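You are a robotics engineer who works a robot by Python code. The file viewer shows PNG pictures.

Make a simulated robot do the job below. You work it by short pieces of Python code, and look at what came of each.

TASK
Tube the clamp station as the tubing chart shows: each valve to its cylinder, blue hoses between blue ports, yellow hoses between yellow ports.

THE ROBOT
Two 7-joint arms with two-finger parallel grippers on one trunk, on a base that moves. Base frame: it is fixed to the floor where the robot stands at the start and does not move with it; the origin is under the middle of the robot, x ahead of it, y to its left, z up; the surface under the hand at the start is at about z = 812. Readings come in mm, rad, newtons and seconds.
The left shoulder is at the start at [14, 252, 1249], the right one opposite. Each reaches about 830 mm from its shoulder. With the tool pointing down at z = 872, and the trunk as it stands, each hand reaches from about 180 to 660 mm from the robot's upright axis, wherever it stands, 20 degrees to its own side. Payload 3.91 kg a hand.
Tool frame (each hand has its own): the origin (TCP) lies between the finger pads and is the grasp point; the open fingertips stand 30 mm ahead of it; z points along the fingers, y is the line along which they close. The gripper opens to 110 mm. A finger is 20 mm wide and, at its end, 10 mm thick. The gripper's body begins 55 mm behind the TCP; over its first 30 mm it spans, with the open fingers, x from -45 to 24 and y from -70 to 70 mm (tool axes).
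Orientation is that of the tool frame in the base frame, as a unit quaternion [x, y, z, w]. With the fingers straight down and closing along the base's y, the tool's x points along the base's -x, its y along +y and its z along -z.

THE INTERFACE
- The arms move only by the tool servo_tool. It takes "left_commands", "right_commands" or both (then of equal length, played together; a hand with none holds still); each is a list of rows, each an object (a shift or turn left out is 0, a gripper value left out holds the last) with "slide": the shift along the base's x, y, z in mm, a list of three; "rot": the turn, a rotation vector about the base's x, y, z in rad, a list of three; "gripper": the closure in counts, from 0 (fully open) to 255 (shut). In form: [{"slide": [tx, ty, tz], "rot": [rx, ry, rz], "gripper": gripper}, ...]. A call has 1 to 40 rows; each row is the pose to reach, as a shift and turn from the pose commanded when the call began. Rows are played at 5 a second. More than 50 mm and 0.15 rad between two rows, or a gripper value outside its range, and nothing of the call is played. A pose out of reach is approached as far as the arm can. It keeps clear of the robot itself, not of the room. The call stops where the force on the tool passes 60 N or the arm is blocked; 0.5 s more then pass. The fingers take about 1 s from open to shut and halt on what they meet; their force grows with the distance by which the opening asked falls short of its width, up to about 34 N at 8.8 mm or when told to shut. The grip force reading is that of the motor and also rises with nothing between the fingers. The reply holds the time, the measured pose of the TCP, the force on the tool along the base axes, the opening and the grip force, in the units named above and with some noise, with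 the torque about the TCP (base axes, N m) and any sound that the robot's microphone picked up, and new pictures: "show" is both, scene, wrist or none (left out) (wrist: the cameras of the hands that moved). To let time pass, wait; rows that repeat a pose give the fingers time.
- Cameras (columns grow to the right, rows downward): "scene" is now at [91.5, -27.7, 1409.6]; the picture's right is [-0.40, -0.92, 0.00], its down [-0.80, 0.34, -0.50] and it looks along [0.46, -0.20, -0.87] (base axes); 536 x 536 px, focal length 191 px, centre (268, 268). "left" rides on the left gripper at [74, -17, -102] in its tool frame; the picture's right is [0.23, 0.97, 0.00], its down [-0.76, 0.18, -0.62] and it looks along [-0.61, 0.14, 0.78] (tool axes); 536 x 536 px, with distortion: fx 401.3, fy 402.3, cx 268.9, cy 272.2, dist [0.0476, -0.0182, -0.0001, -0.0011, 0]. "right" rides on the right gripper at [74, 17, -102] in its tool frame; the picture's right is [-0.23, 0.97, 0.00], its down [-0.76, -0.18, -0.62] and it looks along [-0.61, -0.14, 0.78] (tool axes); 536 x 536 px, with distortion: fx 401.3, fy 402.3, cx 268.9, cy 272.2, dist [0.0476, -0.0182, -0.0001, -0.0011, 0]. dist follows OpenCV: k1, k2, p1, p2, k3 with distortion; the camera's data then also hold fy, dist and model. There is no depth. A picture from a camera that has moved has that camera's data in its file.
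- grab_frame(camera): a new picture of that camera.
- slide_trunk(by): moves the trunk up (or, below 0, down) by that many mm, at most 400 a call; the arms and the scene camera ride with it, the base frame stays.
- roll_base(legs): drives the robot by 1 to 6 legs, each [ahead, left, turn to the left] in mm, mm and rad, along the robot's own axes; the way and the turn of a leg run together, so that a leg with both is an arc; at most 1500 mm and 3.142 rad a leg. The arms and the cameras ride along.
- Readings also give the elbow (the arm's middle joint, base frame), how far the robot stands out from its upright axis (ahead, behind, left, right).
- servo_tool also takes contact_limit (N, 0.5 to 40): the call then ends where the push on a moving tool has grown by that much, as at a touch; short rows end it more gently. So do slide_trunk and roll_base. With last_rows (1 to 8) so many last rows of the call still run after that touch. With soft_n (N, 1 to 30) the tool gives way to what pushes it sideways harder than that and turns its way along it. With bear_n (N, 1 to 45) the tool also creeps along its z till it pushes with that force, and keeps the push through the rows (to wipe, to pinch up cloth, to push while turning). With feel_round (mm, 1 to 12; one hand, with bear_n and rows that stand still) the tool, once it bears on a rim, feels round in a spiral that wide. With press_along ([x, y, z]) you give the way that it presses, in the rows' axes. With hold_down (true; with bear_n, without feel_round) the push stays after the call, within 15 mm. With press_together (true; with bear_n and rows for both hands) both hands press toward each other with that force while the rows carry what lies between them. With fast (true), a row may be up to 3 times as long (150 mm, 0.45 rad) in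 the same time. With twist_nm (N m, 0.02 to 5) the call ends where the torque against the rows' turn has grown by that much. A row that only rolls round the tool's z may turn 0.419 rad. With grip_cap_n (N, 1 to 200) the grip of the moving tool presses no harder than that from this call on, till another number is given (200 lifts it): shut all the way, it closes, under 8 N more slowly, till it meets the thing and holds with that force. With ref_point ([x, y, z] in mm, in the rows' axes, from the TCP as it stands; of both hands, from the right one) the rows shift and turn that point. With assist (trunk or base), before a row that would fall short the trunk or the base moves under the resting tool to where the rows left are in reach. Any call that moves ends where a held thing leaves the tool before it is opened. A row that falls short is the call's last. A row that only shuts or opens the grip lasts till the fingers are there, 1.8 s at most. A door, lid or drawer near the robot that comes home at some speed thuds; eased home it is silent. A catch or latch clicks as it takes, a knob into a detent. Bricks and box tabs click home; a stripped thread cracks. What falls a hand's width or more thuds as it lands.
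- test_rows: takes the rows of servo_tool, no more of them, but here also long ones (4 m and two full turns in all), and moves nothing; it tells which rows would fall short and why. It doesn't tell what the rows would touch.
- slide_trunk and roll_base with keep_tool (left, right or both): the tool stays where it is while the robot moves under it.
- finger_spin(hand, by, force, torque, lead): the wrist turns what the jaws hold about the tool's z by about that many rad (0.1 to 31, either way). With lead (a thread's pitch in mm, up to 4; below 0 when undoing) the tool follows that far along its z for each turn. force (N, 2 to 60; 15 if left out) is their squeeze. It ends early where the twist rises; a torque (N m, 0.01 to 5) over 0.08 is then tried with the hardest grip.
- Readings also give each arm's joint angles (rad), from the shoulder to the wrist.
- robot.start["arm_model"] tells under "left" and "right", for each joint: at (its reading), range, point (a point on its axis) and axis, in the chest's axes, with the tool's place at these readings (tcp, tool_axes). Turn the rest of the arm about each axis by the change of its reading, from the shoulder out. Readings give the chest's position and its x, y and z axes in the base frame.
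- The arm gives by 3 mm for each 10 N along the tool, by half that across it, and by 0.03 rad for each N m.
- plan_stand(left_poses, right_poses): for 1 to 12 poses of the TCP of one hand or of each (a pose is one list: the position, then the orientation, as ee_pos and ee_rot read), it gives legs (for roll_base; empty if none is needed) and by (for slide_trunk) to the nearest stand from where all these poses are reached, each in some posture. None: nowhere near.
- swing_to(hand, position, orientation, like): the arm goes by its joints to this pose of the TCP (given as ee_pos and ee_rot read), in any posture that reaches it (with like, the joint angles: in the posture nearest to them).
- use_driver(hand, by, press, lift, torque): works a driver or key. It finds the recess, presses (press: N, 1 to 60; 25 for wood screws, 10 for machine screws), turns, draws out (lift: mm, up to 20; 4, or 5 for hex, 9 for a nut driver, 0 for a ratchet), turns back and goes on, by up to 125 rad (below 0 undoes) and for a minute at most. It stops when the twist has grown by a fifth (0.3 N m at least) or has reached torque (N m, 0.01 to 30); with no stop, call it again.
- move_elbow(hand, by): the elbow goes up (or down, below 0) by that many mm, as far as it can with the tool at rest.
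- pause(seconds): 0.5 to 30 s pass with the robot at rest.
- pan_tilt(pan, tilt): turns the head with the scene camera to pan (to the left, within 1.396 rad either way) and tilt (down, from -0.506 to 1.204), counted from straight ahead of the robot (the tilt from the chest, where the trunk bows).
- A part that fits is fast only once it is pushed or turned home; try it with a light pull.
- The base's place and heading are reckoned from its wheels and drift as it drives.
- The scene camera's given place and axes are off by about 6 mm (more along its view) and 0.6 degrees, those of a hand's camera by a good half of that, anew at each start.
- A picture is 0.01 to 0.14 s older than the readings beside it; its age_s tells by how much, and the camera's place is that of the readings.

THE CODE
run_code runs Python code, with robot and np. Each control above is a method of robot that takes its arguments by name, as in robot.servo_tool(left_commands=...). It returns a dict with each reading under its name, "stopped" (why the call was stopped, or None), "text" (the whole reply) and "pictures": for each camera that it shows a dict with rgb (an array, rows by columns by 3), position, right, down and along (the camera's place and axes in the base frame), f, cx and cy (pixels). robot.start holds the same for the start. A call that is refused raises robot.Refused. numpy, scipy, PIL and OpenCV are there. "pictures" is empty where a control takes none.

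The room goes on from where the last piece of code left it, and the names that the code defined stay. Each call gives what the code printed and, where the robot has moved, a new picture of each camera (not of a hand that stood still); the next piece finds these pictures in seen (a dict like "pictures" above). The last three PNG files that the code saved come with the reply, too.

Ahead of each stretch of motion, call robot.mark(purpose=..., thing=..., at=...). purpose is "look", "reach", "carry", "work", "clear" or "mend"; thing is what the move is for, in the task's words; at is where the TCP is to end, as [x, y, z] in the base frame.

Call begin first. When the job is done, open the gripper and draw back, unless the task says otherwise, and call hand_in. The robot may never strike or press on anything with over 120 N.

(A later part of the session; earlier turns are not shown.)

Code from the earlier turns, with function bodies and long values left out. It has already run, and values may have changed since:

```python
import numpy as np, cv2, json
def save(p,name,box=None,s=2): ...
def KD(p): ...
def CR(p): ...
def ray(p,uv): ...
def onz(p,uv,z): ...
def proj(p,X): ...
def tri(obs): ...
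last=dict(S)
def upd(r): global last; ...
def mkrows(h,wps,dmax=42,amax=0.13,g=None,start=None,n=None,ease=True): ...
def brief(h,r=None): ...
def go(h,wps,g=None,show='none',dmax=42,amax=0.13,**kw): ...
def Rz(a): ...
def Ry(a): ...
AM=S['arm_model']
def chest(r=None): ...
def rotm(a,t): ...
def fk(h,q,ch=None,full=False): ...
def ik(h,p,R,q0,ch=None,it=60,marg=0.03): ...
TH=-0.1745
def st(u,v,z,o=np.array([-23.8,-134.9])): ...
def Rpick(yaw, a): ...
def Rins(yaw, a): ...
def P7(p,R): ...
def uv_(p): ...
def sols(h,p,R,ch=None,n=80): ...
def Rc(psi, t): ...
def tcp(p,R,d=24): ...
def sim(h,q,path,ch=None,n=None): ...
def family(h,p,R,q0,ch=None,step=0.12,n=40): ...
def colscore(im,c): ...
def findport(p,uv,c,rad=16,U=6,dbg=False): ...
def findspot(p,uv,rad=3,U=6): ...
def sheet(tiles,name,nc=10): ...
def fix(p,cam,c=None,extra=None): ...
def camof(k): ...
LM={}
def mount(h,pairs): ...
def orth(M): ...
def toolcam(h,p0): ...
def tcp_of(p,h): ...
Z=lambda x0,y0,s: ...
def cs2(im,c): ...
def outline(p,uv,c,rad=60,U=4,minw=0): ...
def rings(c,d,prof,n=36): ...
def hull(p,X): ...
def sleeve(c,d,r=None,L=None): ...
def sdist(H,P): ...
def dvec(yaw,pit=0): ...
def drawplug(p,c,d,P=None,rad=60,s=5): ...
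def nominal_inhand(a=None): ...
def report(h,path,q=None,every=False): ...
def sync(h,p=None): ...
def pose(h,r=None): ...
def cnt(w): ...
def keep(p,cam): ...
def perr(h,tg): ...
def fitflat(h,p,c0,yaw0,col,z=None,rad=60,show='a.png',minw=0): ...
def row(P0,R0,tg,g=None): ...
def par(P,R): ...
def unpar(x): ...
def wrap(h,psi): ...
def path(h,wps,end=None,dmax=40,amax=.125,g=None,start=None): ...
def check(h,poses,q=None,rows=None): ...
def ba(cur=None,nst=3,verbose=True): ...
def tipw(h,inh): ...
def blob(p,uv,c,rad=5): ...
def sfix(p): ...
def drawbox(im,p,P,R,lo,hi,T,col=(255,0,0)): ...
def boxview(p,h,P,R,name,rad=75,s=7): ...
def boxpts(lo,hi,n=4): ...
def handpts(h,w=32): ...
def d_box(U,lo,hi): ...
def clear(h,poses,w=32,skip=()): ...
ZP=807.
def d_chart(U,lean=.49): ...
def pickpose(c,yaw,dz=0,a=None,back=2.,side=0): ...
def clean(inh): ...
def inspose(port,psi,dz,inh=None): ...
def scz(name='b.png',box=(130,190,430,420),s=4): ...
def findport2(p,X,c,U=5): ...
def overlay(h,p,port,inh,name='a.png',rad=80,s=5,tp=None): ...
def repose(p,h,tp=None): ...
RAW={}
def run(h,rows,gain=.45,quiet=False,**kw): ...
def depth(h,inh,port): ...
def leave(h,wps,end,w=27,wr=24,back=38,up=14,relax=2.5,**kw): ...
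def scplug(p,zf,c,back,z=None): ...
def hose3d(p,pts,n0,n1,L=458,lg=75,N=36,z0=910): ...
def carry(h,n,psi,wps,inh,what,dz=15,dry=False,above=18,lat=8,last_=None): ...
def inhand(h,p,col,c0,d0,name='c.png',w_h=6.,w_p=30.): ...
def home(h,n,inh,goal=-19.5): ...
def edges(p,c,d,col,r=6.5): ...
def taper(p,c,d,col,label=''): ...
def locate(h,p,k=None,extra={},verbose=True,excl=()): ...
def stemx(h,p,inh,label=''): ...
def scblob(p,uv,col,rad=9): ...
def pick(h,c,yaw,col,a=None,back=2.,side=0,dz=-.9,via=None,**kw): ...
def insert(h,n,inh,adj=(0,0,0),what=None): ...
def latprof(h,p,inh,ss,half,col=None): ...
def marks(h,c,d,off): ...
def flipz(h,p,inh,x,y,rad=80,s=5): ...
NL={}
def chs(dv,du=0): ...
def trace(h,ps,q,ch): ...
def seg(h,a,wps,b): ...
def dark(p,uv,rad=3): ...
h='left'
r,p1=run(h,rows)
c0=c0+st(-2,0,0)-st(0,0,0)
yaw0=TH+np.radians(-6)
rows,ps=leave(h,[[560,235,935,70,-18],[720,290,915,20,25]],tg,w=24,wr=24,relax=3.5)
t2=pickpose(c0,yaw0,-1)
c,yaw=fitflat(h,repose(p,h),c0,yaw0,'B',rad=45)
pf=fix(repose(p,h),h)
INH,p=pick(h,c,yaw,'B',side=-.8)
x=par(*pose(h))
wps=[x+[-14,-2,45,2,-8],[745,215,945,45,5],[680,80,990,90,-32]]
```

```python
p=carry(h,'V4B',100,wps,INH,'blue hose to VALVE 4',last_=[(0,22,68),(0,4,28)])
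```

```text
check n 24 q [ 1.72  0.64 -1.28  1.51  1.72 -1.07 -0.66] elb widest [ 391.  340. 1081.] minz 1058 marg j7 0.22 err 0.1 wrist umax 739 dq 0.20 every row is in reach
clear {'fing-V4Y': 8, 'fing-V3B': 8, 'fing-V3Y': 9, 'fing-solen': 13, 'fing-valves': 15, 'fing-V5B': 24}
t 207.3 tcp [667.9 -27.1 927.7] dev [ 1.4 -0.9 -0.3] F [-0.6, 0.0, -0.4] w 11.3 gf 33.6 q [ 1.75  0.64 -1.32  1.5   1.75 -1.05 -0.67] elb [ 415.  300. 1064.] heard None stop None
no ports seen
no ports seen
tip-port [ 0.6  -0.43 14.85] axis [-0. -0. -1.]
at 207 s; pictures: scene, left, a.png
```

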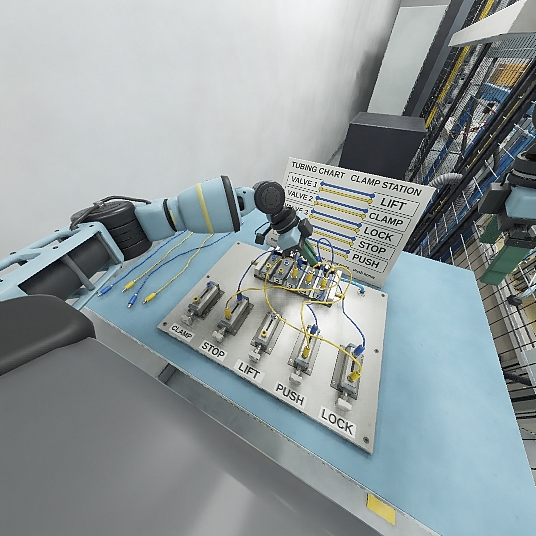

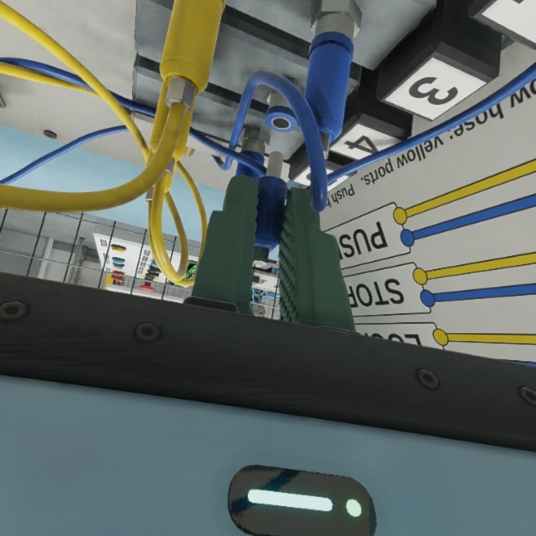

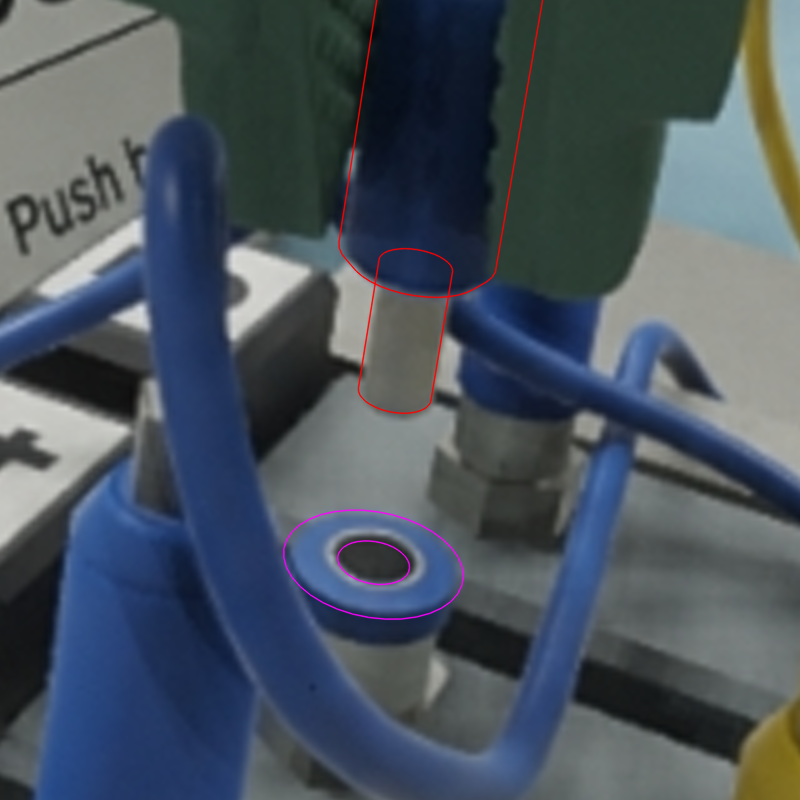

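```python
ok,p=insert(h,'V4B',INH,adj=st(.05,-.3,0)-st(0,0,0),what='push blue hose home into VALVE 4')
overlay(h,p,LM['V4B'],INH,tp=RAW[h]);sc=scz('b.png',(60,180,360,380),4)
```

```text
t 209.3 tcp [666.2 -27.9 912.4] dev [-0.4 -1.1  5.9] F [1.7, 0.7, 1.3] w 11.3 gf 34.0 q [ 1.71  0.64 -1.31  1.5   1.73 -1.02 -0.69] elb [ 417.  302. 1052.] heard None stop stopped in row 6 (left hand): the force on the tool changed by as much as was asked; the commanded pose now lies on the row's line, as far along as the tool got
   depth [-0.13 -1.68 -0.46]
NOT IN
tip-port [-0.13 -1.68 -0.46] axis [ 0.   -0.01 -1.  ]
at 209 s; pictures: scene, left, a.png, b.png
```

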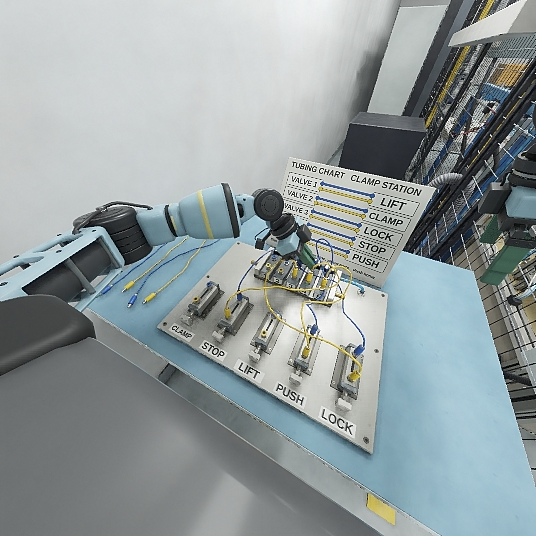

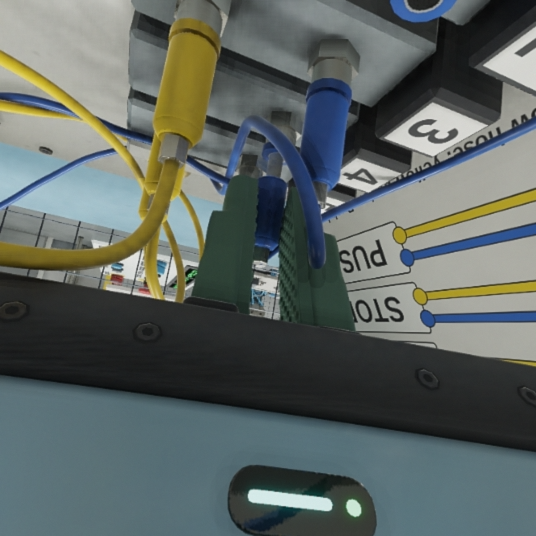

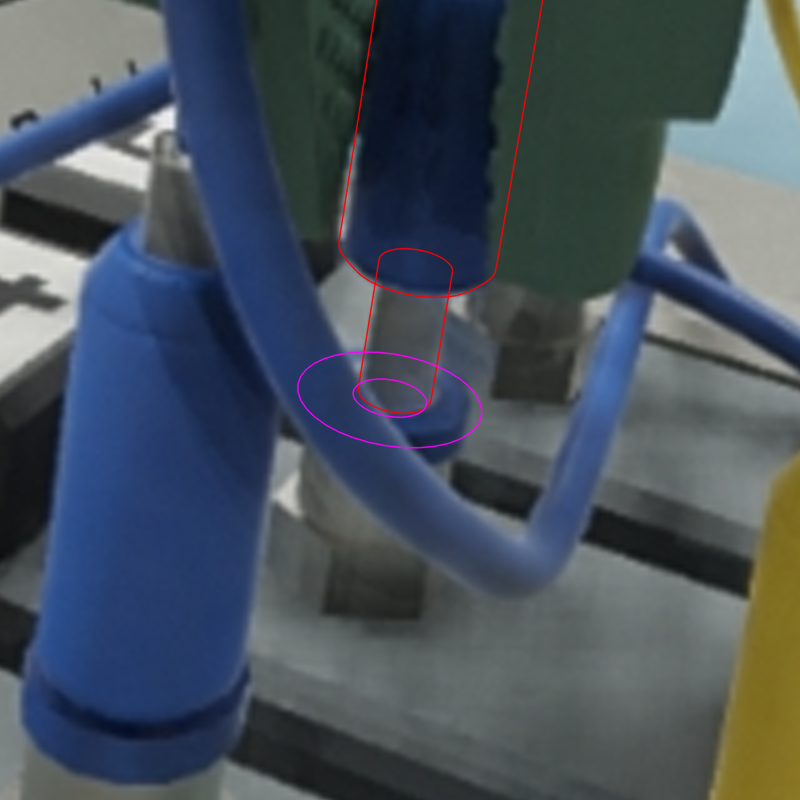

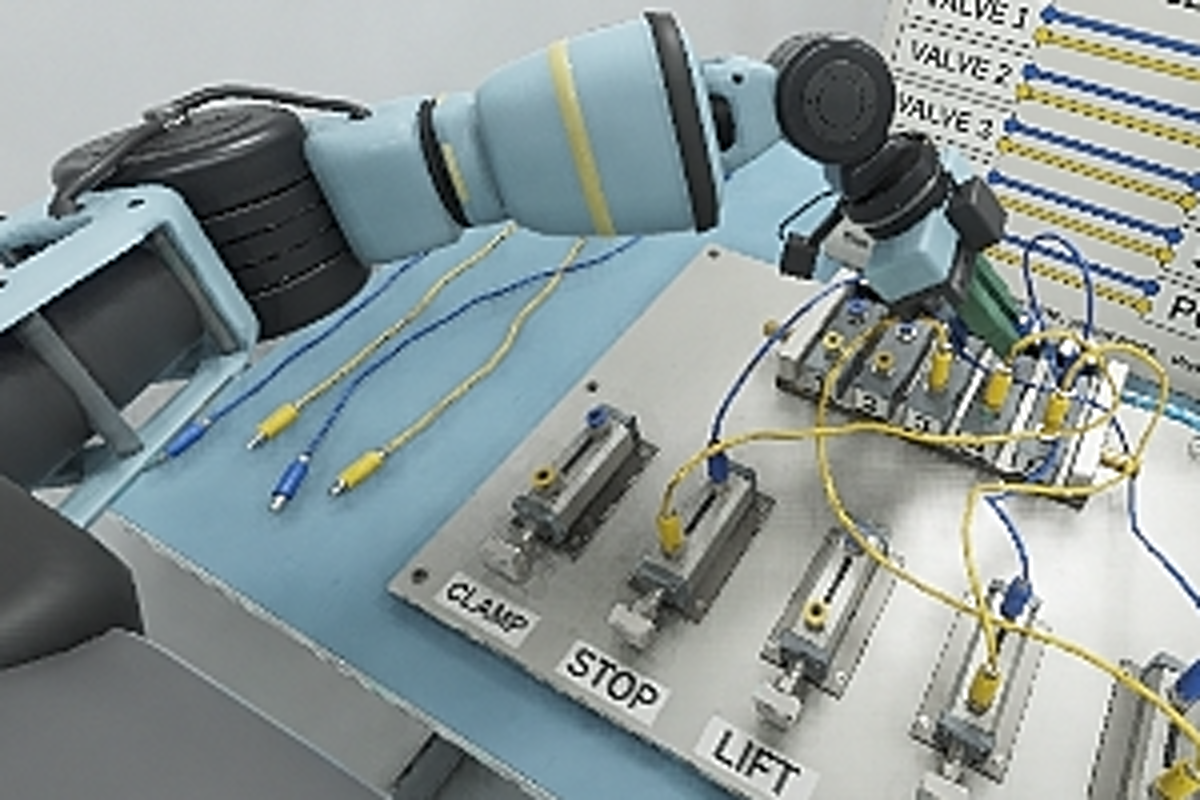

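```python
d=st(.9,.9,0)-st(0,0,0)
r,p=run(h,[{'slide':[d[0],d[1],0.3]},{'slide':[d[0],d[1],-2.5]},{'slide':[d[0],d[1],-5.5]}],contact_limit=10,gain=0);dd=depth(h,INH,LM['V4B']);print(dd)
if dd[2]<-2.5: ok,p=home(h,'V4B',INH)
overlay(h,p,LM['V4B'],INH,tp=RAW[h])
```

```text
t 210.2 tcp [666.1 -27.7 907.8] dev [-1.2 -0.5  0.9] F [0.8, -1.6, 3.8] w 11.3 gf 34.7 q [ 1.71  0.64 -1.31  1.49  1.72 -1.02 -0.69] elb [ 417.  300. 1052.] heard None stop None
[-0.22 -1.51 -5.09]
t 211.3 tcp [667.9 -27.  900.5] dev [ 0.7 -0.1  7.2] F [-1.6, 1.1, 11.6] w 11.3 gf 34.2 q [ 1.69  0.63 -1.31  1.48  1.72 -1.01 -0.71] elb [ 410.  298. 1045.] heard snap stop None
   depth [  1.65  -1.28 -12.24]
t 212.0 tcp [667.1 -27.7 901.3] dev [-0.2 -0.7 -3.6] F [3.7, -3.7, -5.9] w 11.3 gf 33.5 q [ 1.7   0.63 -1.31  1.49  1.71 -1.02 -0.69] elb [ 416.  299. 1050.] heard None stop None
   depth [  0.7   -1.2  -11.76]
tip-port [  0.7   -1.2  -11.76] axis [ 0.  0. -1.]
at 212 s; pictures: scene, left, a.png
```

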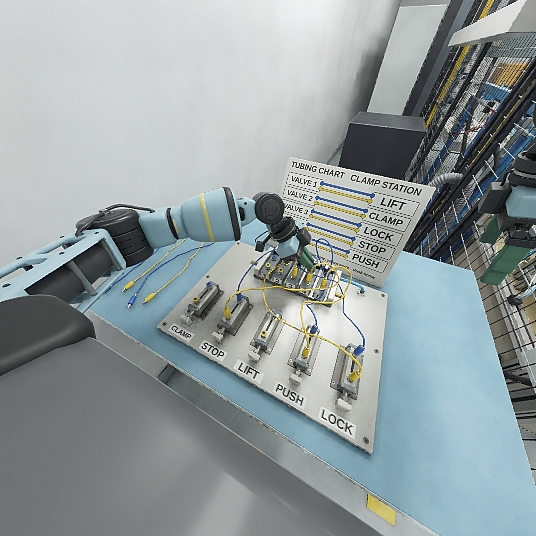

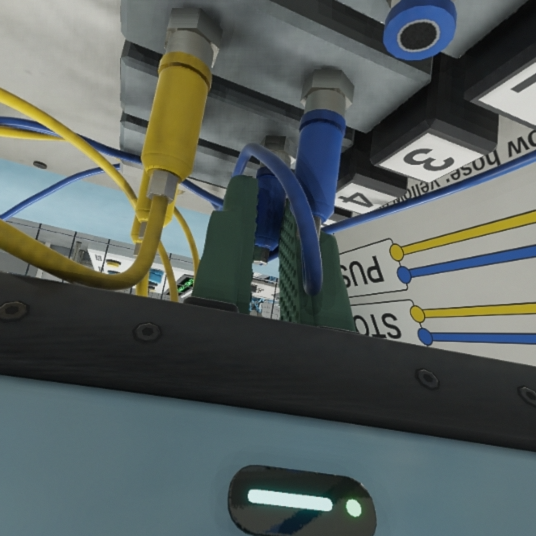

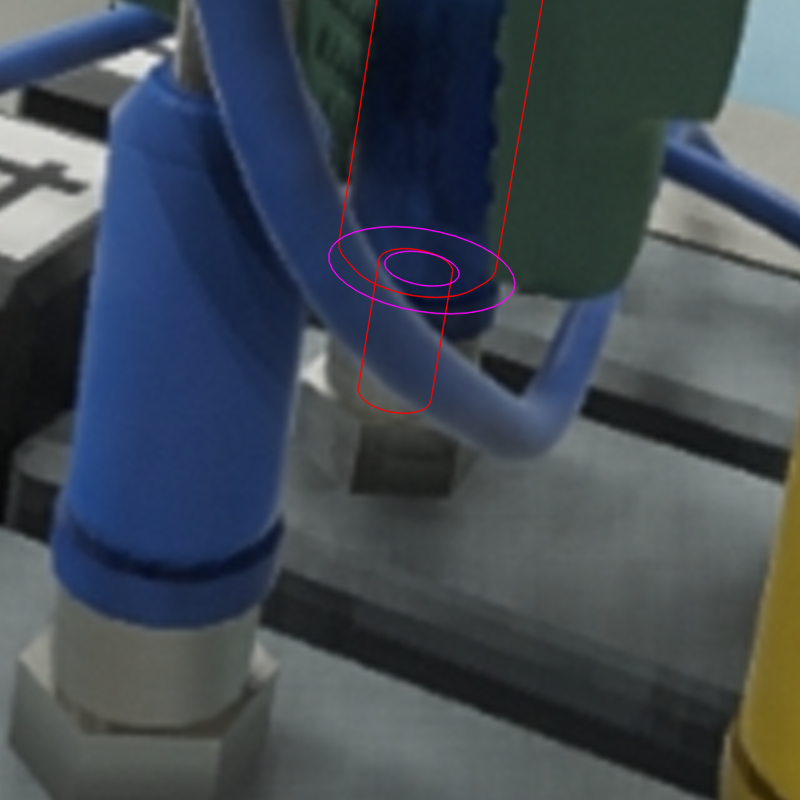

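```python
NL['b2']=fitflat(h,p1,onz(fix(p1,h),np.array([464,73.]),ZP),TH+np.radians(203),'B',rad=40,show='a.png')
NL['y2']=fitflat(h,p1,onz(fix(p1,h),np.array([398,108.]),ZP),TH+np.radians(175),'Y',rad=40,show=None)
print(uv_(onz(fix(p1,h),np.array([523,140.]),ZP)))
c0,yaw0=NL['b2']
for dy in(0,-8):
    tg=pickpose(c0,yaw0+np.radians(dy),32);x=par(*tg)
    rows,ps=leave(h,[[640,110,1005,112,-25],[500,300,950,160,15]],tg,w=25,wr=21,back=50,up=62,relax=3.5)
    q=check(h,ps,rows=rows);clear(h,ps[1:],24)
    t2=pickpose(c0,yaw0+np.radians(dy),-1);check(h,[t2],q=q)
    print('vmax',{k:round(max(uv_(P+R.apply(x_))[1] for P,R in ps[-6:]+[t2] for x_ in X)) for k,X in handpts(h,25).items()})
```

```text
plug [376.59 396.47 807.  ] yaw 203.7 res 0.21 n 167
plug [405.88 358.01 807.  ] yaw 172.4 res 0.12 n 156
[408.92 450.22 807.  ]
check n 24 q [ 1.74  1.34 -1.68  1.37  1.95 -1.96  0.44] elb widest [ 245.  442. 1111.] minz 1056 marg j6 0.02 err 0.0 wrist umax 643 dq 0.09 every row is in reach
clear {'fing-V3B': 16, 'fing-V3Y': 16, 'fing-V4Y': 33, 'fing-V4B': 34, 'fing-solen': 56, 'fing-V2B': 59}
check n 1 q [ 1.68  1.3  -1.7   1.31  1.94 -1.89  0.4 ] elb widest [ 254.  437. 1092.] minz 1092 marg j6 0.12 err 0.0 wrist umax 527 dq 0.00 
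vmax {'body': 494, 'motor': 465, 'cam': 429, 'wrist': 519, 'fing': 450}
check n 23 q [ 1.75  1.32 -1.68  1.41  1.87 -1.99  0.38] elb widest [ 250.  441. 1112.] minz 1056 marg j6 0.01 err 0.0 wrist umax 643 dq 0.09 every row is in reach
clear {'fing-V3B': 16, 'fing-V3Y': 16, 'fing-V4Y': 33, 'fing-V4B': 34, 'fing-solen': 56, 'fing-V2B': 59}
check n 1 q [ 1.69  1.28 -1.71  1.35  1.86 -1.91  0.34] elb widest [ 261.  435. 1091.] minz 1091 marg j6 0.09 err 0.0 wrist umax 535 dq 0.00 
vmax {'body': 482, 'motor': 450, 'cam': 418, 'wrist': 497, 'fing': 442}
at 212 s; pictures: scene, a.png
```

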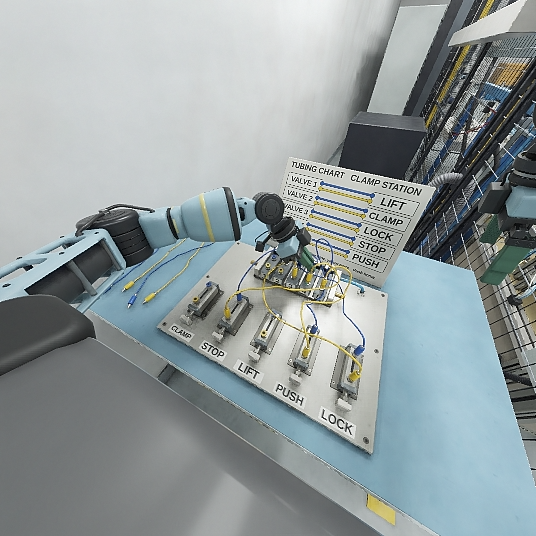

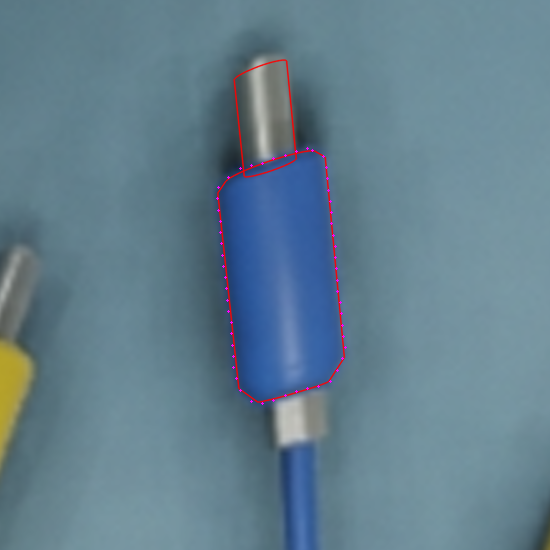

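```python
dy=np.radians(-4)
tg=pickpose(c0,yaw0+dy,26)
rows,ps=leave(h,[[640,110,1005,112,-25],[500,300,950,160,15]],tg,w=25,wr=21,back=50,up=62,relax=3.5)
robot.mark(purpose='reach',thing='second blue hose, near end',at=pickpose(c0,yaw0+dy,0)[0].tolist())
r,p=run(h,rows);print(last['stands out'])
c,yaw=fitflat(h,repose(p,h),c0,yaw0,'B',rad=45)
sc=scz('b.png',(60,180,400,420),3)
```

```text
t 217.5 tcp [392.5 401.2 854. ] dev [-1.8 -1.2  0.4] F [1.5, 0.7, -0.2] w 25.2 gf 0.0 q [ 1.79  1.32 -1.75  1.39  1.93 -1.96  0.4 ] elb [ 251.  441. 1103.] heard None stop None
[653.0, 292.0, 656.0, 433.0]
plug [378.57 396.08 807.  ] yaw 203.9 res 0.35 n 214
at 217 s; pictures: scene, left, a.png, b.png
```

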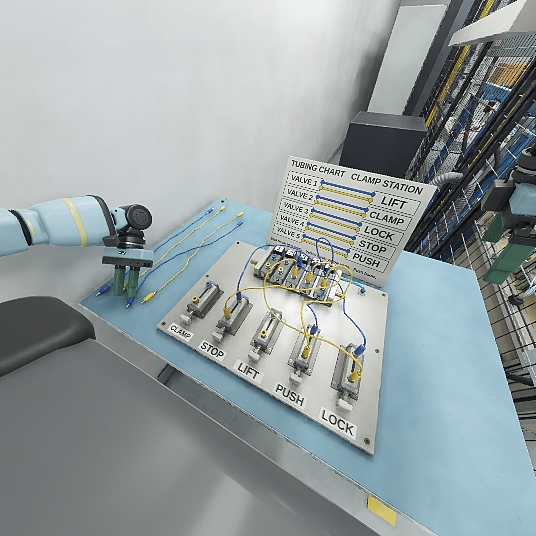

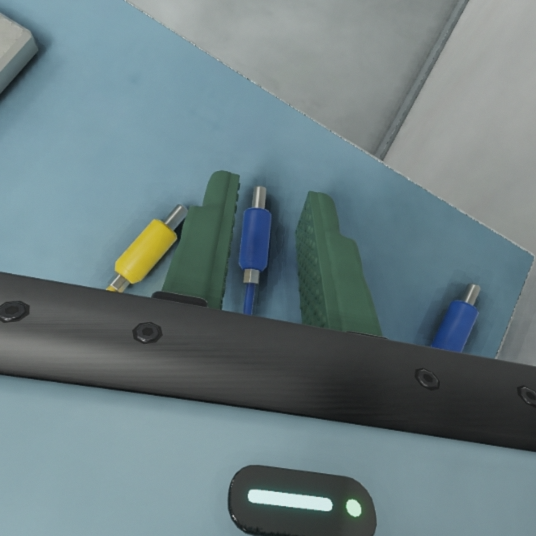

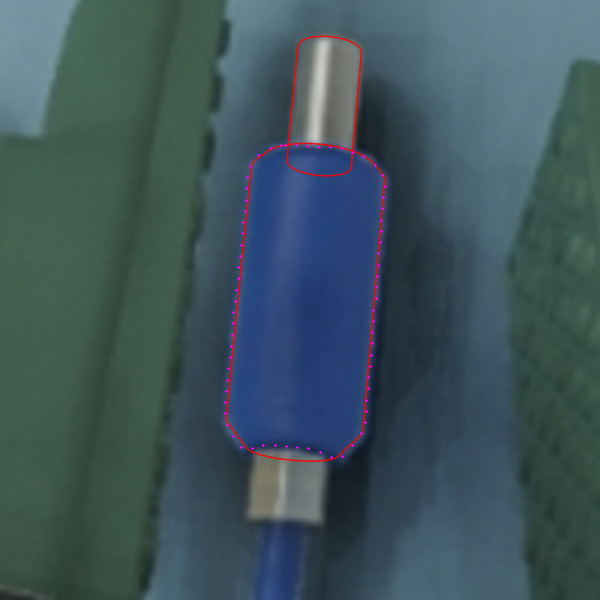

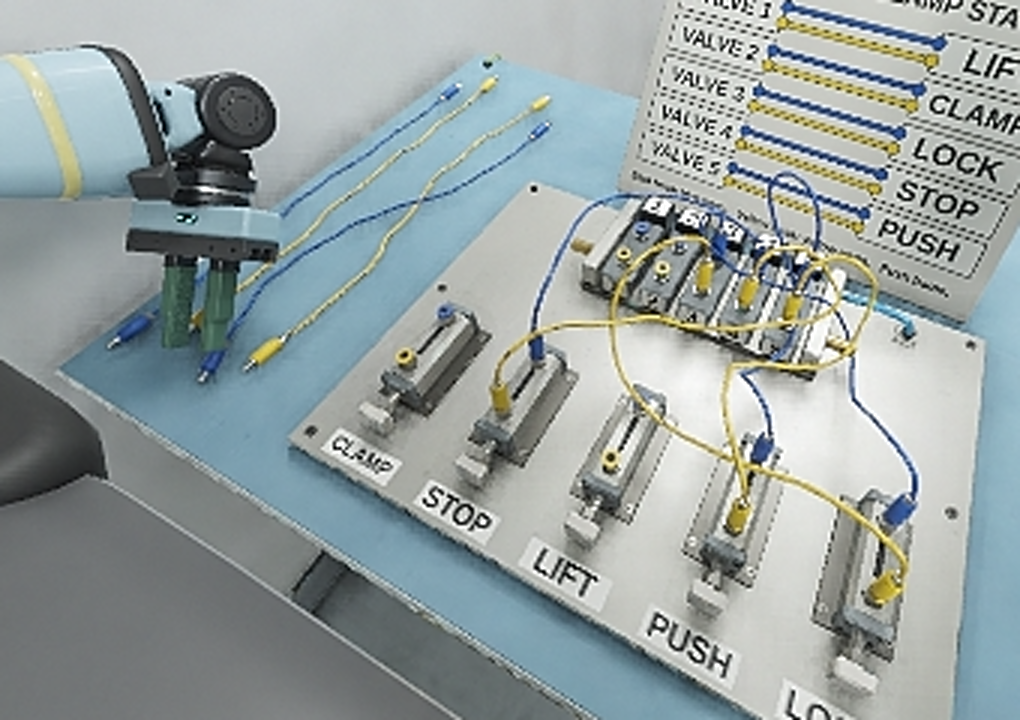

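```python
pb2=repose(p,h)
NL['b1']=fitflat(h,pb2,onz(fix(pb2,h),np.array([455,328.]),ZP),TH+np.radians(179),'B',rad=40,show='b.png')
rb=uv_(np.r_[last['robot x, y, heading'][:2],0]);print('robot',rb)
pf=fix(pb2,h);print('bench corner',uv_(onz(pf,np.array([533,257.]),800)),uv_(onz(pf,np.array([498,355.]),800)))
INH,p=pick(h,c,yaw+dy,'B')
x=par(*pose(h));print(x,last['stands out'])
wps=[x+[10,-8,50,-8,-14],[445,300,935,145,-8]]
carry(h,'CLAMPB',100,wps,INH,'blue hose to CLAMP',dry=True)
```

```text
plug [367.37 499.32 807.  ] yaw 177.7 res 0.24 n 189
robot [  77.57 -128.99    0.  ]
bench corner [307.02 527.97 800.  ] [364.41 528.91 800.  ]
t 219.2 tcp [395.  402.4 826.3] dev [-1.   0.2 -0.4] F [-0.4, -0.3, 0.0] w 11.5 gf 34.0 q [ 1.74  1.29 -1.75  1.33  1.92 -1.91  0.37] elb [ 257.  437. 1091.] heard None stop None
   corner z 799.6 read 799.4 height 6.4
inhand [-3.63  0.   27.64] [0.64 0.   0.77] dx 0.3 res 0.37 n 55
[378.12 395.99 805.32 200.06  50.01] [653.0, 292.0, 655.0, 433.0]
check n 21 q [ 1.99  1.52 -1.71  2.01  2.12 -1.01 -1.13] elb widest [ 145.  459. 1130.] minz 1099 marg j6 0.11 err 0.0 wrist umax 528 dq 0.16 every row is in reach
clear {'fing-cyl4': 18, 'fing-CLAMPY': 27, 'fing-plate': 56, 'fing-cyl3': 77, 'motor-table': 78, 'body-CLAMPY': 80}
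at 219 s; pictures: scene, left, b.png, c.png
```

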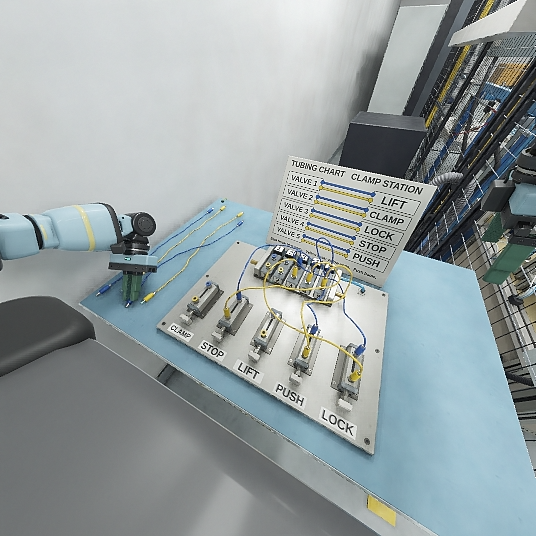

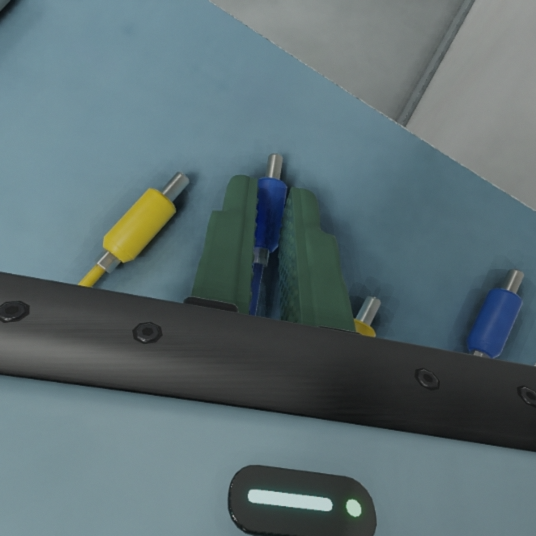

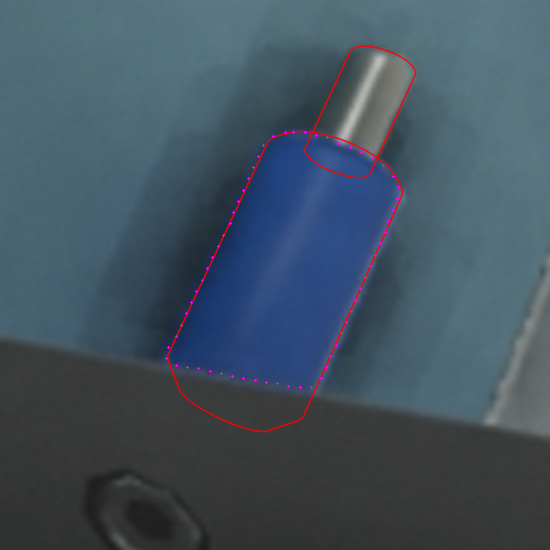

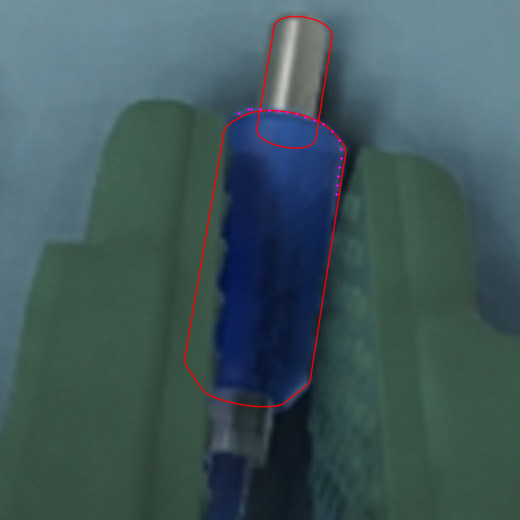

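```python
NL['b1']=fitflat(h,repose(p,h),onz(fix(repose(p,h),h),np.array([495,320.]),ZP),TH+np.radians(179),'B',rad=40,show=None)
p=carry(h,'CLAMPB',100,wps,INH,'blue hose to CLAMP');print(last['stands out'])
```

```text
plug [368.04 497.89 807.  ] yaw 177.7 res 0.17 n 236
check n 21 q [ 1.99  1.52 -1.71  2.01  2.12 -1.01 -1.13] elb widest [ 145.  459. 1130.] minz 1099 marg j6 0.11 err 0.0 wrist umax 528 dq 0.16 every row is in reach
clear {'fing-cyl4': 18, 'fing-CLAMPY': 27, 'fing-plate': 56, 'fing-cyl3': 77, 'motor-table': 78, 'body-CLAMPY': 80}
t 223.8 tcp [491.3 216.3 924.1] dev [ 0.8 -0.3  0.7] F [-0.1, 0.2, -0.6] w 11.5 gf 33.9 q [ 1.85  1.51 -1.58  2.    2.11 -1.02 -1.13] elb [ 191.  458. 1125.] heard None stop None
seen {'CLAMPY': 0.1, 'CLAMPB': 0.2, 'V1Y': 0.0, 'V1B': 0.3, 'V2Y': 0.2} shift [-0.87 -0.1   0.4 ]
tip-port [-0.69 -0.21 15.72] axis [-0.  0. -1.]
[653.0, 292.0, 648.0, 432.0]
at 224 s; pictures: scene, left, a.png
```

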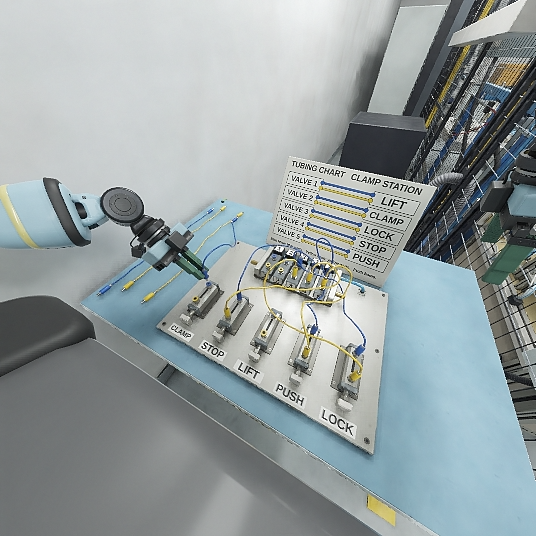

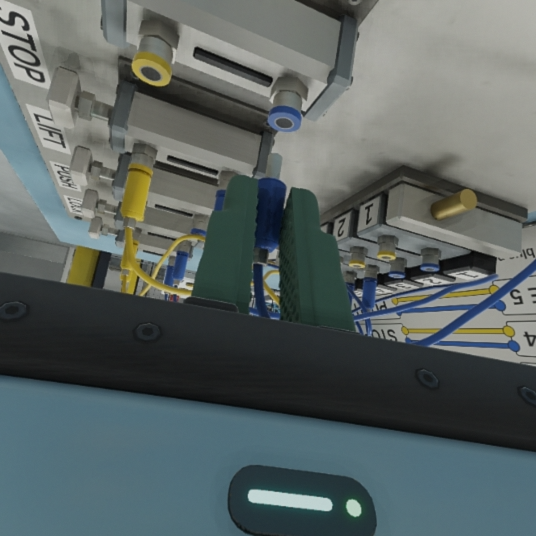

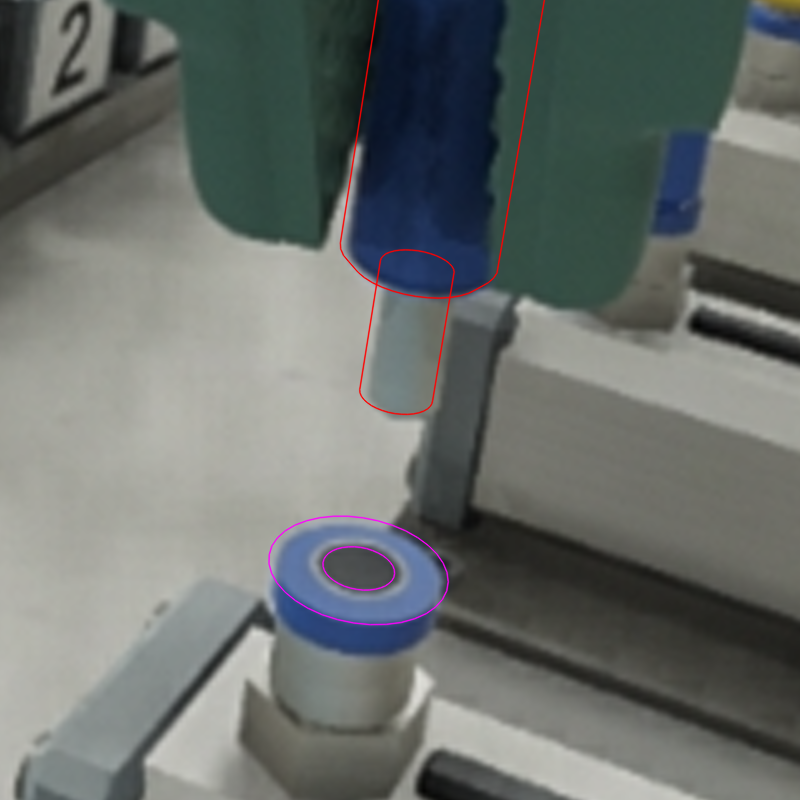

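```python
ok,p=insert(h,'CLAMPB',INH,adj=st(.4,.5,0)-st(0,0,0),what='push blue hose home into CLAMP')
overlay(h,p,LM['CLAMPB'],INH,tp=RAW[h]);sc=scz('b.png',(170,185,300,305),8)
```

```text
t 225.6 tcp [492.4 218.2 903.7] dev [1.6 1.  1.8] F [-1.9, -0.2, 4.6] w 11.5 gf 34.1 q [ 1.81  1.5  -1.6   1.98  2.12 -0.98 -1.19] elb [ 194.  454. 1120.] heard None stop None
   depth [ 1.93  1.11 -4.54]
t 226.7 tcp [491.1 217.3 896.9] dev [0.1 0.4 8. ] F [-3.6, 1.6, 18.1] w 11.5 gf 33.6 q [ 1.79  1.49 -1.6   1.97  2.13 -0.96 -1.21] elb [ 197.  456. 1120.] heard snap stop None
   depth [  0.66   0.14 -11.19]
t 227.3 tcp [491.8 216.5 896.4] dev [ 0.7 -0.6 -3.9] F [-1.9, -2.1, -5.2] w 11.5 gf 34.3 q [ 1.8   1.49 -1.6   1.98  2.1  -0.97 -1.18] elb [ 198.  455. 1120.] heard None stop None
   depth [  0.97  -0.02 -11.99]
tip-port [  0.97  -0.02 -11.99] axis [-0.01  0.   -1.  ]
at 227 s; pictures: scene, left, a.png, b.png
```

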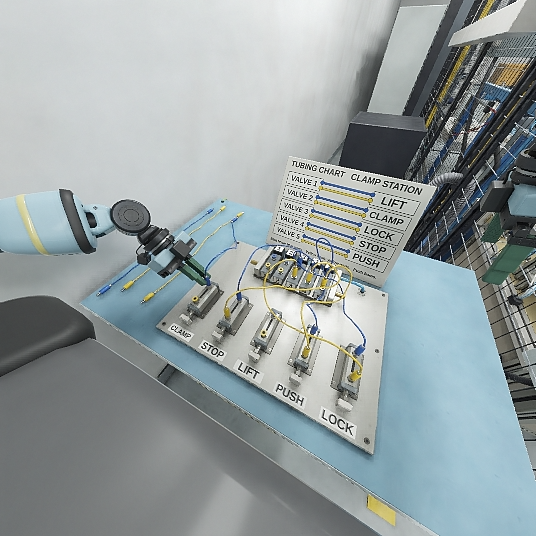

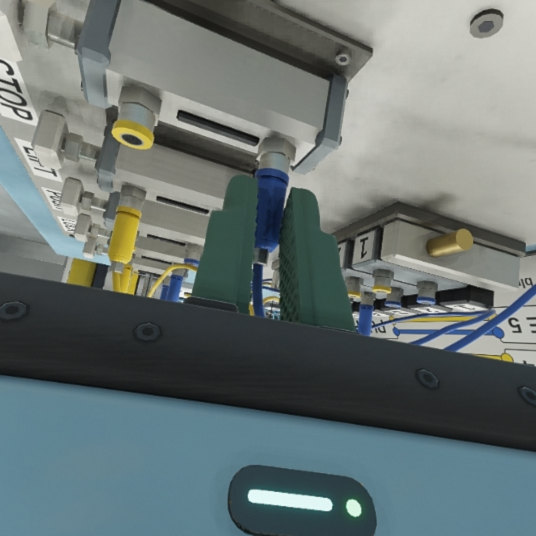

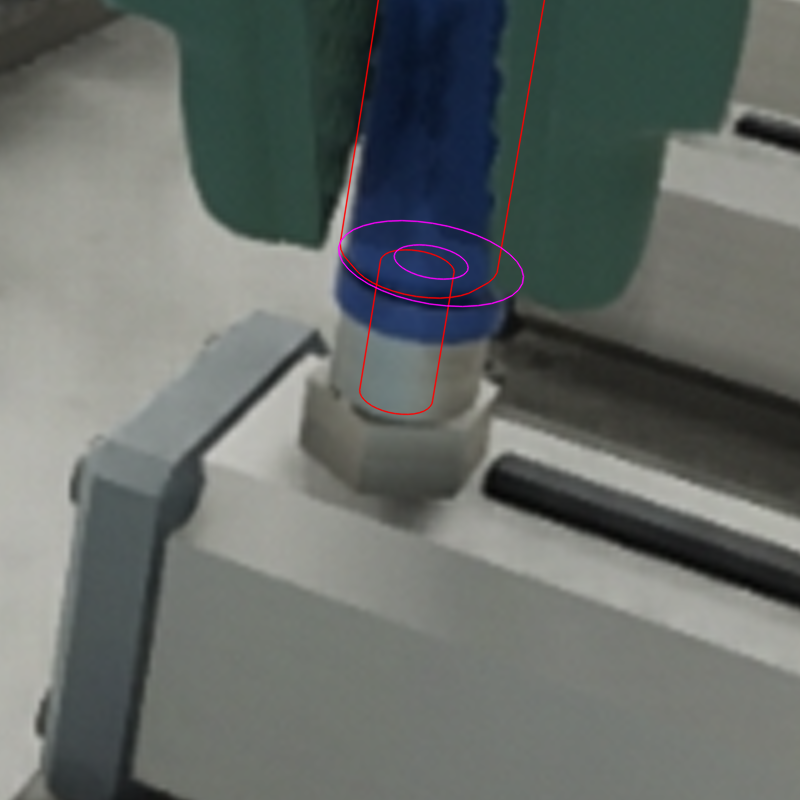

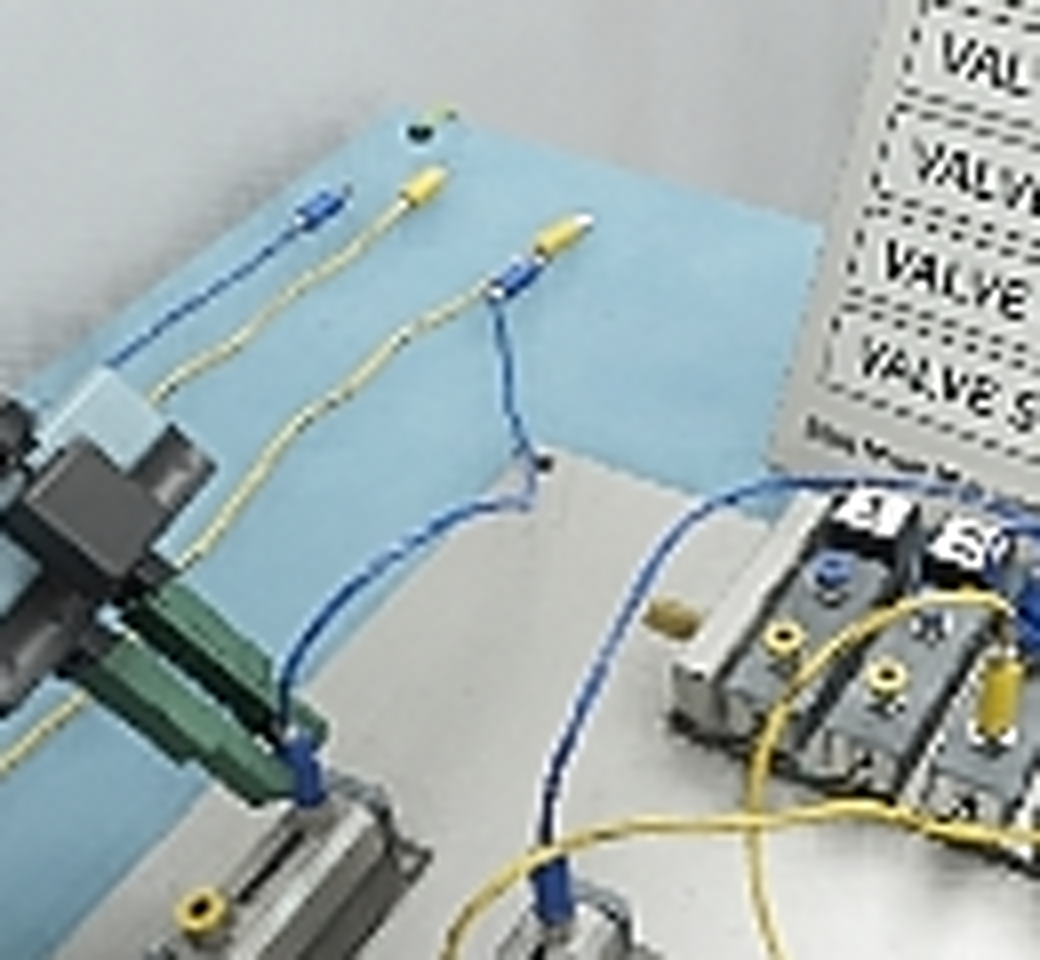

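```python
Zf=Z(170,185,8)
c0,yaw0=scplug(sc,Zf,(517,277),(496,292))
for px in((560,235),(480,292),(420,328)): print(uv_(onz(sfix(sc),Zf(*px),804)))
ims=[robot.grab_frame(camera='scene')['pictures']['scene']['rgb'].astype(float) for i in range(6)]
sca=dict(sc,rgb=np.mean(ims,0).astype(np.uint8));save(sca,'b.png',(215,200,255,235),24)
c0=c0+st(-5,1,0)-st(0,0,0)
for yw in(-10,-20):
    t2=pickpose(c0,TH+np.radians(yw),-1)
    rows,ps=leave(h,[[580,320,950,70,-15],[720,350,915,20,25]],t2,w=22,wr=24,relax=3.5);check(h,ps,rows=rows)
```

```text
scene plug [854.67 348.59 807.  ] yaw -17
[903.45 351.5  804.  ]
[837.53 361.59 804.  ]
[796.49 371.97 804.  ]
check n 23 q [ 1.95  0.83 -2.07  0.93  1.68 -0.18 -3.  ] elb widest [ 175.  458. 1127.] minz 1071 marg j7 0.00 err 28.2 wrist umax 667 dq 0.56 left hand would fall short: row 24, 25 (row 24: joint 7 at its end (1 is at the shoulder); short by 36.0 mm and 0.122 rad; another posture of the arm reaches the last pose; with assist the robot looks for a place from which the rows are in reach)
check n 24 q [ 2.01  0.88 -2.17  1.03  1.61 -0.11 -3.  ] elb widest [ 175.  458. 1127.] minz 1095 marg j7 0.00 err 36.1 wrist umax 658 dq 0.30 left hand would fall short: row 23, 24, 25, 26 (row 23: joint 7 at its end (1 is at the shoulder); short by 7.0 mm and 0.035 rad; the last pose is in reach with the trunk moved by -50.0 mm; with assist the robot looks for a place from which the rows are in reach)
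at 227 s; pictures: scene, b.png
```

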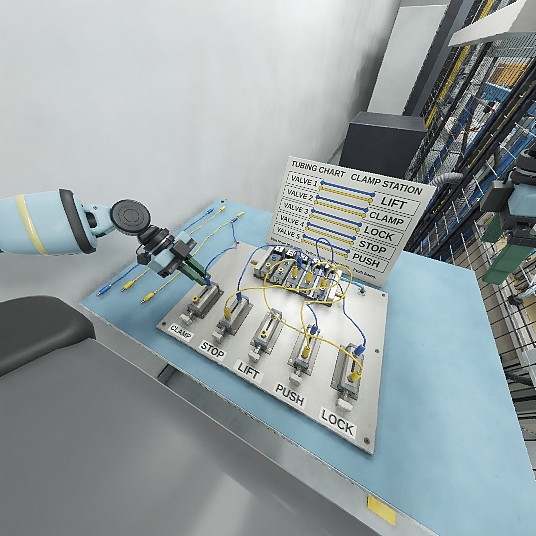

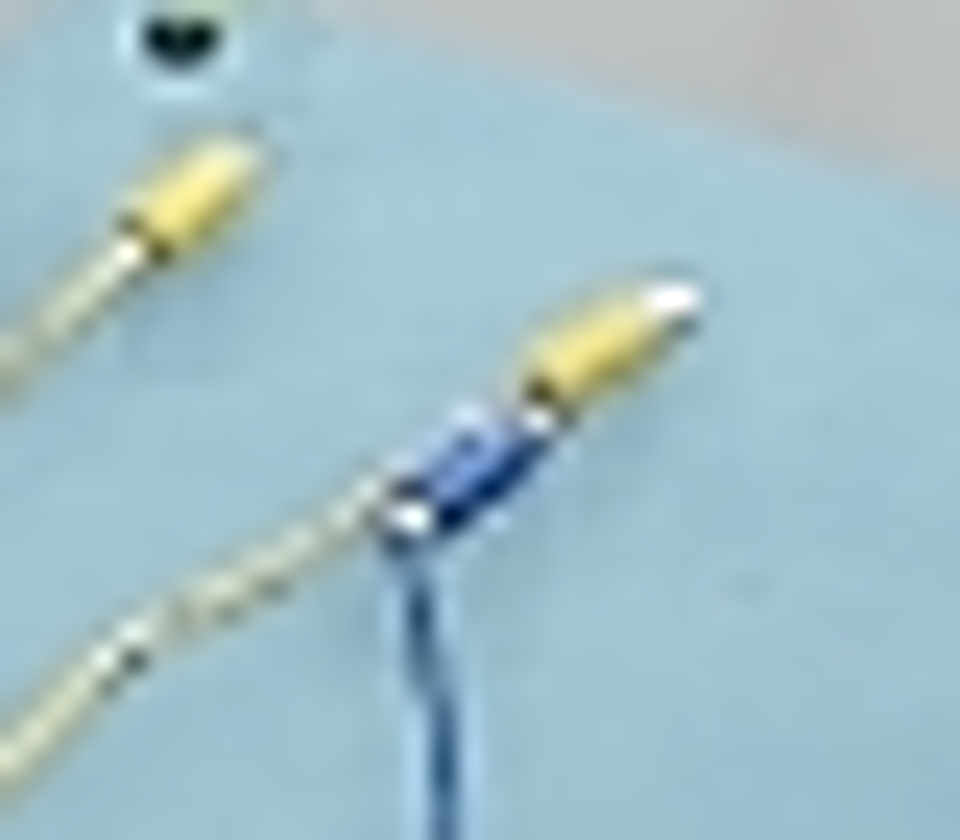

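```python
lo,hi=np.array(AM['left']['range']).T
qg=np.array([1.67,0.75,-1.5,0.96,1.19,-0.41,-2.8])
for yw in(-5,-10,-16):
    t2=pickpose(c0,TH+np.radians(yw),-1)
    F=family(h,*t2,np.array([1.3,0.8,-1.0,0.8,0.6,-.3,-2.5]))
    print(yw,len(F))
    for f in F[::3]: print('   ',f[0].round(2),uv_(f[1]).round(0))
print(last['left_joint angles'],uv_(last['left_elbow']))
```

```text
-5 1
    [ 1.84  0.79 -1.86  0.89  1.57 -0.26 -2.97] [ 392.  341. 1073.]
-10 1
    [ 1.84  0.87 -1.82  0.93  1.48 -0.26 -2.97] [ 376.  359. 1078.]
-16 1
    [ 1.8   0.9  -1.75  1.02  1.37 -0.26 -2.97] [ 367.  366. 1072.]
[1.796, 1.494, -1.597, 1.976, 2.105, -0.967, -1.182] [ 198.    455.09 1120.  ]
at 227 s; pictures: none, as the robot has not moved
```

```python
rng=np.random.default_rng(0)
def sols(tp,n=60):
    S=[]
    for i in range(n):
        q0=rng.uniform(lo+.2,hi-.2);q0[5]=-abs(q0[5])*.4;q0[6]=-2.3;q0[4]=rng.uniform(0,2);q0[3]=1
        q,ep,er=ik(h,*tp,q0,it=120,marg=.02)
        if ep<.7 and er<.005: S.append((q,uv_(fk(h,q,full=True)[2][3])))
    return sorted(S,key=lambda s:s[0][2])
for yw in(0,-8,-16):
    S=sols(pickpose(c0,TH+np.radians(yw),-1));S=[s for s in S if s[0][5]<0 and s[0][6]<0]
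    print(yw,len(S))
    for s in S[::max(1,len(S)//8)]: print('   ',s[0].round(2),s[1].round(0))
```

```text
0 0
-8 0
-16 0
at 227 s; pictures: none, as the robot has not moved
```

```python
def sols(tp,n=40,ch=None):
    S=[]
    for i in range(n):
        q0=qg+rng.normal(0,1,7)*[.3,.3,.6,.2,.6,.1,.3]
        q,ep,er=ik(h,*tp,q0,ch,it=300,marg=.0)
        S.append((q,uv_(fk(h,q,ch,full=True)[2][3]),ep,er))
    return sorted(S,key=lambda s:s[0][2])
for cc,yw in((c0,0),(c0,-10),(st(845,282,ZP),-4)):
    S=sols(pickpose(cc,TH+np.radians(yw),-1))
    print(yw,len(S))
    for s in S[::max(1,len(S)//6)]: print('   ',s[0].round(2),s[1].round(0),round(s[2],1),round(s[3],3))
print(uv_(fk(h,qg,full=True)[2][1]),np.linalg.norm(np.diff(fk(h,qg,full=True)[2],axis=0),axis=1))
```

```text
0 40
    [ 2.05  0.61 -2.57  0.78  0.08  0.11 -0.89] [ 427.  301. 1110.] 0.0 0.0
    [ 1.79  0.75 -1.75  0.8   1.57 -0.31 -3.  ] [ 398.  331. 1061.] 1.1 0.004
    [ 1.79  0.75 -1.75  0.8   1.57 -0.31 -3.  ] [ 398.  331. 1061.] 1.1 0.004
    [ 1.79  0.75 -1.75  0.8   1.57 -0.31 -3.  ] [ 398.  331. 1061.] 1.1 0.004
    [ 1.79  0.75 -1.75  0.8   1.57 -0.31 -3.  ] [ 398.  331. 1061.] 1.1 0.004
    [ 1.79  0.75 -1.75  0.8   1.57 -0.31 -3.  ] [ 398.  331. 1061.] 1.1 0.004
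    [ 1.79  0.75 -1.75  0.8   1.57 -0.31 -3.  ] [ 398.  331. 1061.] 1.1 0.004
-10 40
    [ 1.99  0.6  -2.55  0.62  0.38  0.35 -1.29] [ 426.  299. 1092.] 0.1 0.0
    [ 1.98  0.82 -2.15  0.93  1.73 -0.15 -3.  ] [ 389.  350. 1101.] 34.0 0.153
    [ 1.96  0.83 -2.09  0.93  1.69 -0.17 -3.  ] [ 387.  352. 1097.] 30.8 0.147
    [ 1.93  0.83 -2.04  0.93  1.66 -0.19 -3.  ] [ 385.  353. 1093.] 24.4 0.134
    [ 1.81  0.87 -1.77  0.93  1.48 -0.28 -3.  ] [ 375.  359. 1073.] 26.1 0.138
    [ 1.78  0.87 -1.71  0.93  1.44 -0.3  -3.  ] [ 373.  359. 1068.] 31.3 0.148
    [ 1.76  0.87 -1.65  0.94  1.41 -0.32 -3.  ] [ 373.  358. 1063.] 31.2 0.148
-4 40
    [ 2.09  0.63 -2.45  0.98  1.32 -0.07 -2.25] [ 426.  304. 1122.] 0.1 0.0
    [ 2.01  0.68 -2.25  0.99  1.34 -0.16 -2.43] [ 417.  316. 1106.] 0.1 0.0
    [ 1.78  0.76 -1.71  0.98  1.21 -0.36 -2.67] [ 396.  332. 1061.] 0.0 0.0
    [ 1.72  0.76 -1.59  0.99  1.17 -0.4  -2.72] [ 392.  333. 1050.] 0.0 0.0
    [ 1.61  0.76 -1.36  0.99  1.09 -0.48 -2.81] [ 386.  331. 1029.] 0.0 0.0
    [ 1.52  0.73 -1.15  0.99  1.02 -0.54 -2.88] [ 381.  327. 1011.] 0.0 0.0
    [ 1.46  0.71 -1.02  0.98  0.98 -0.58 -2.93] [378. 322. 999.] 0.0 0.0
[ 143.87  125.42 1133.01] [ 70.    99.82 234.87 102.83 208.92  55.06]
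at 227 s; pictures: none, as the robot has not moved
```

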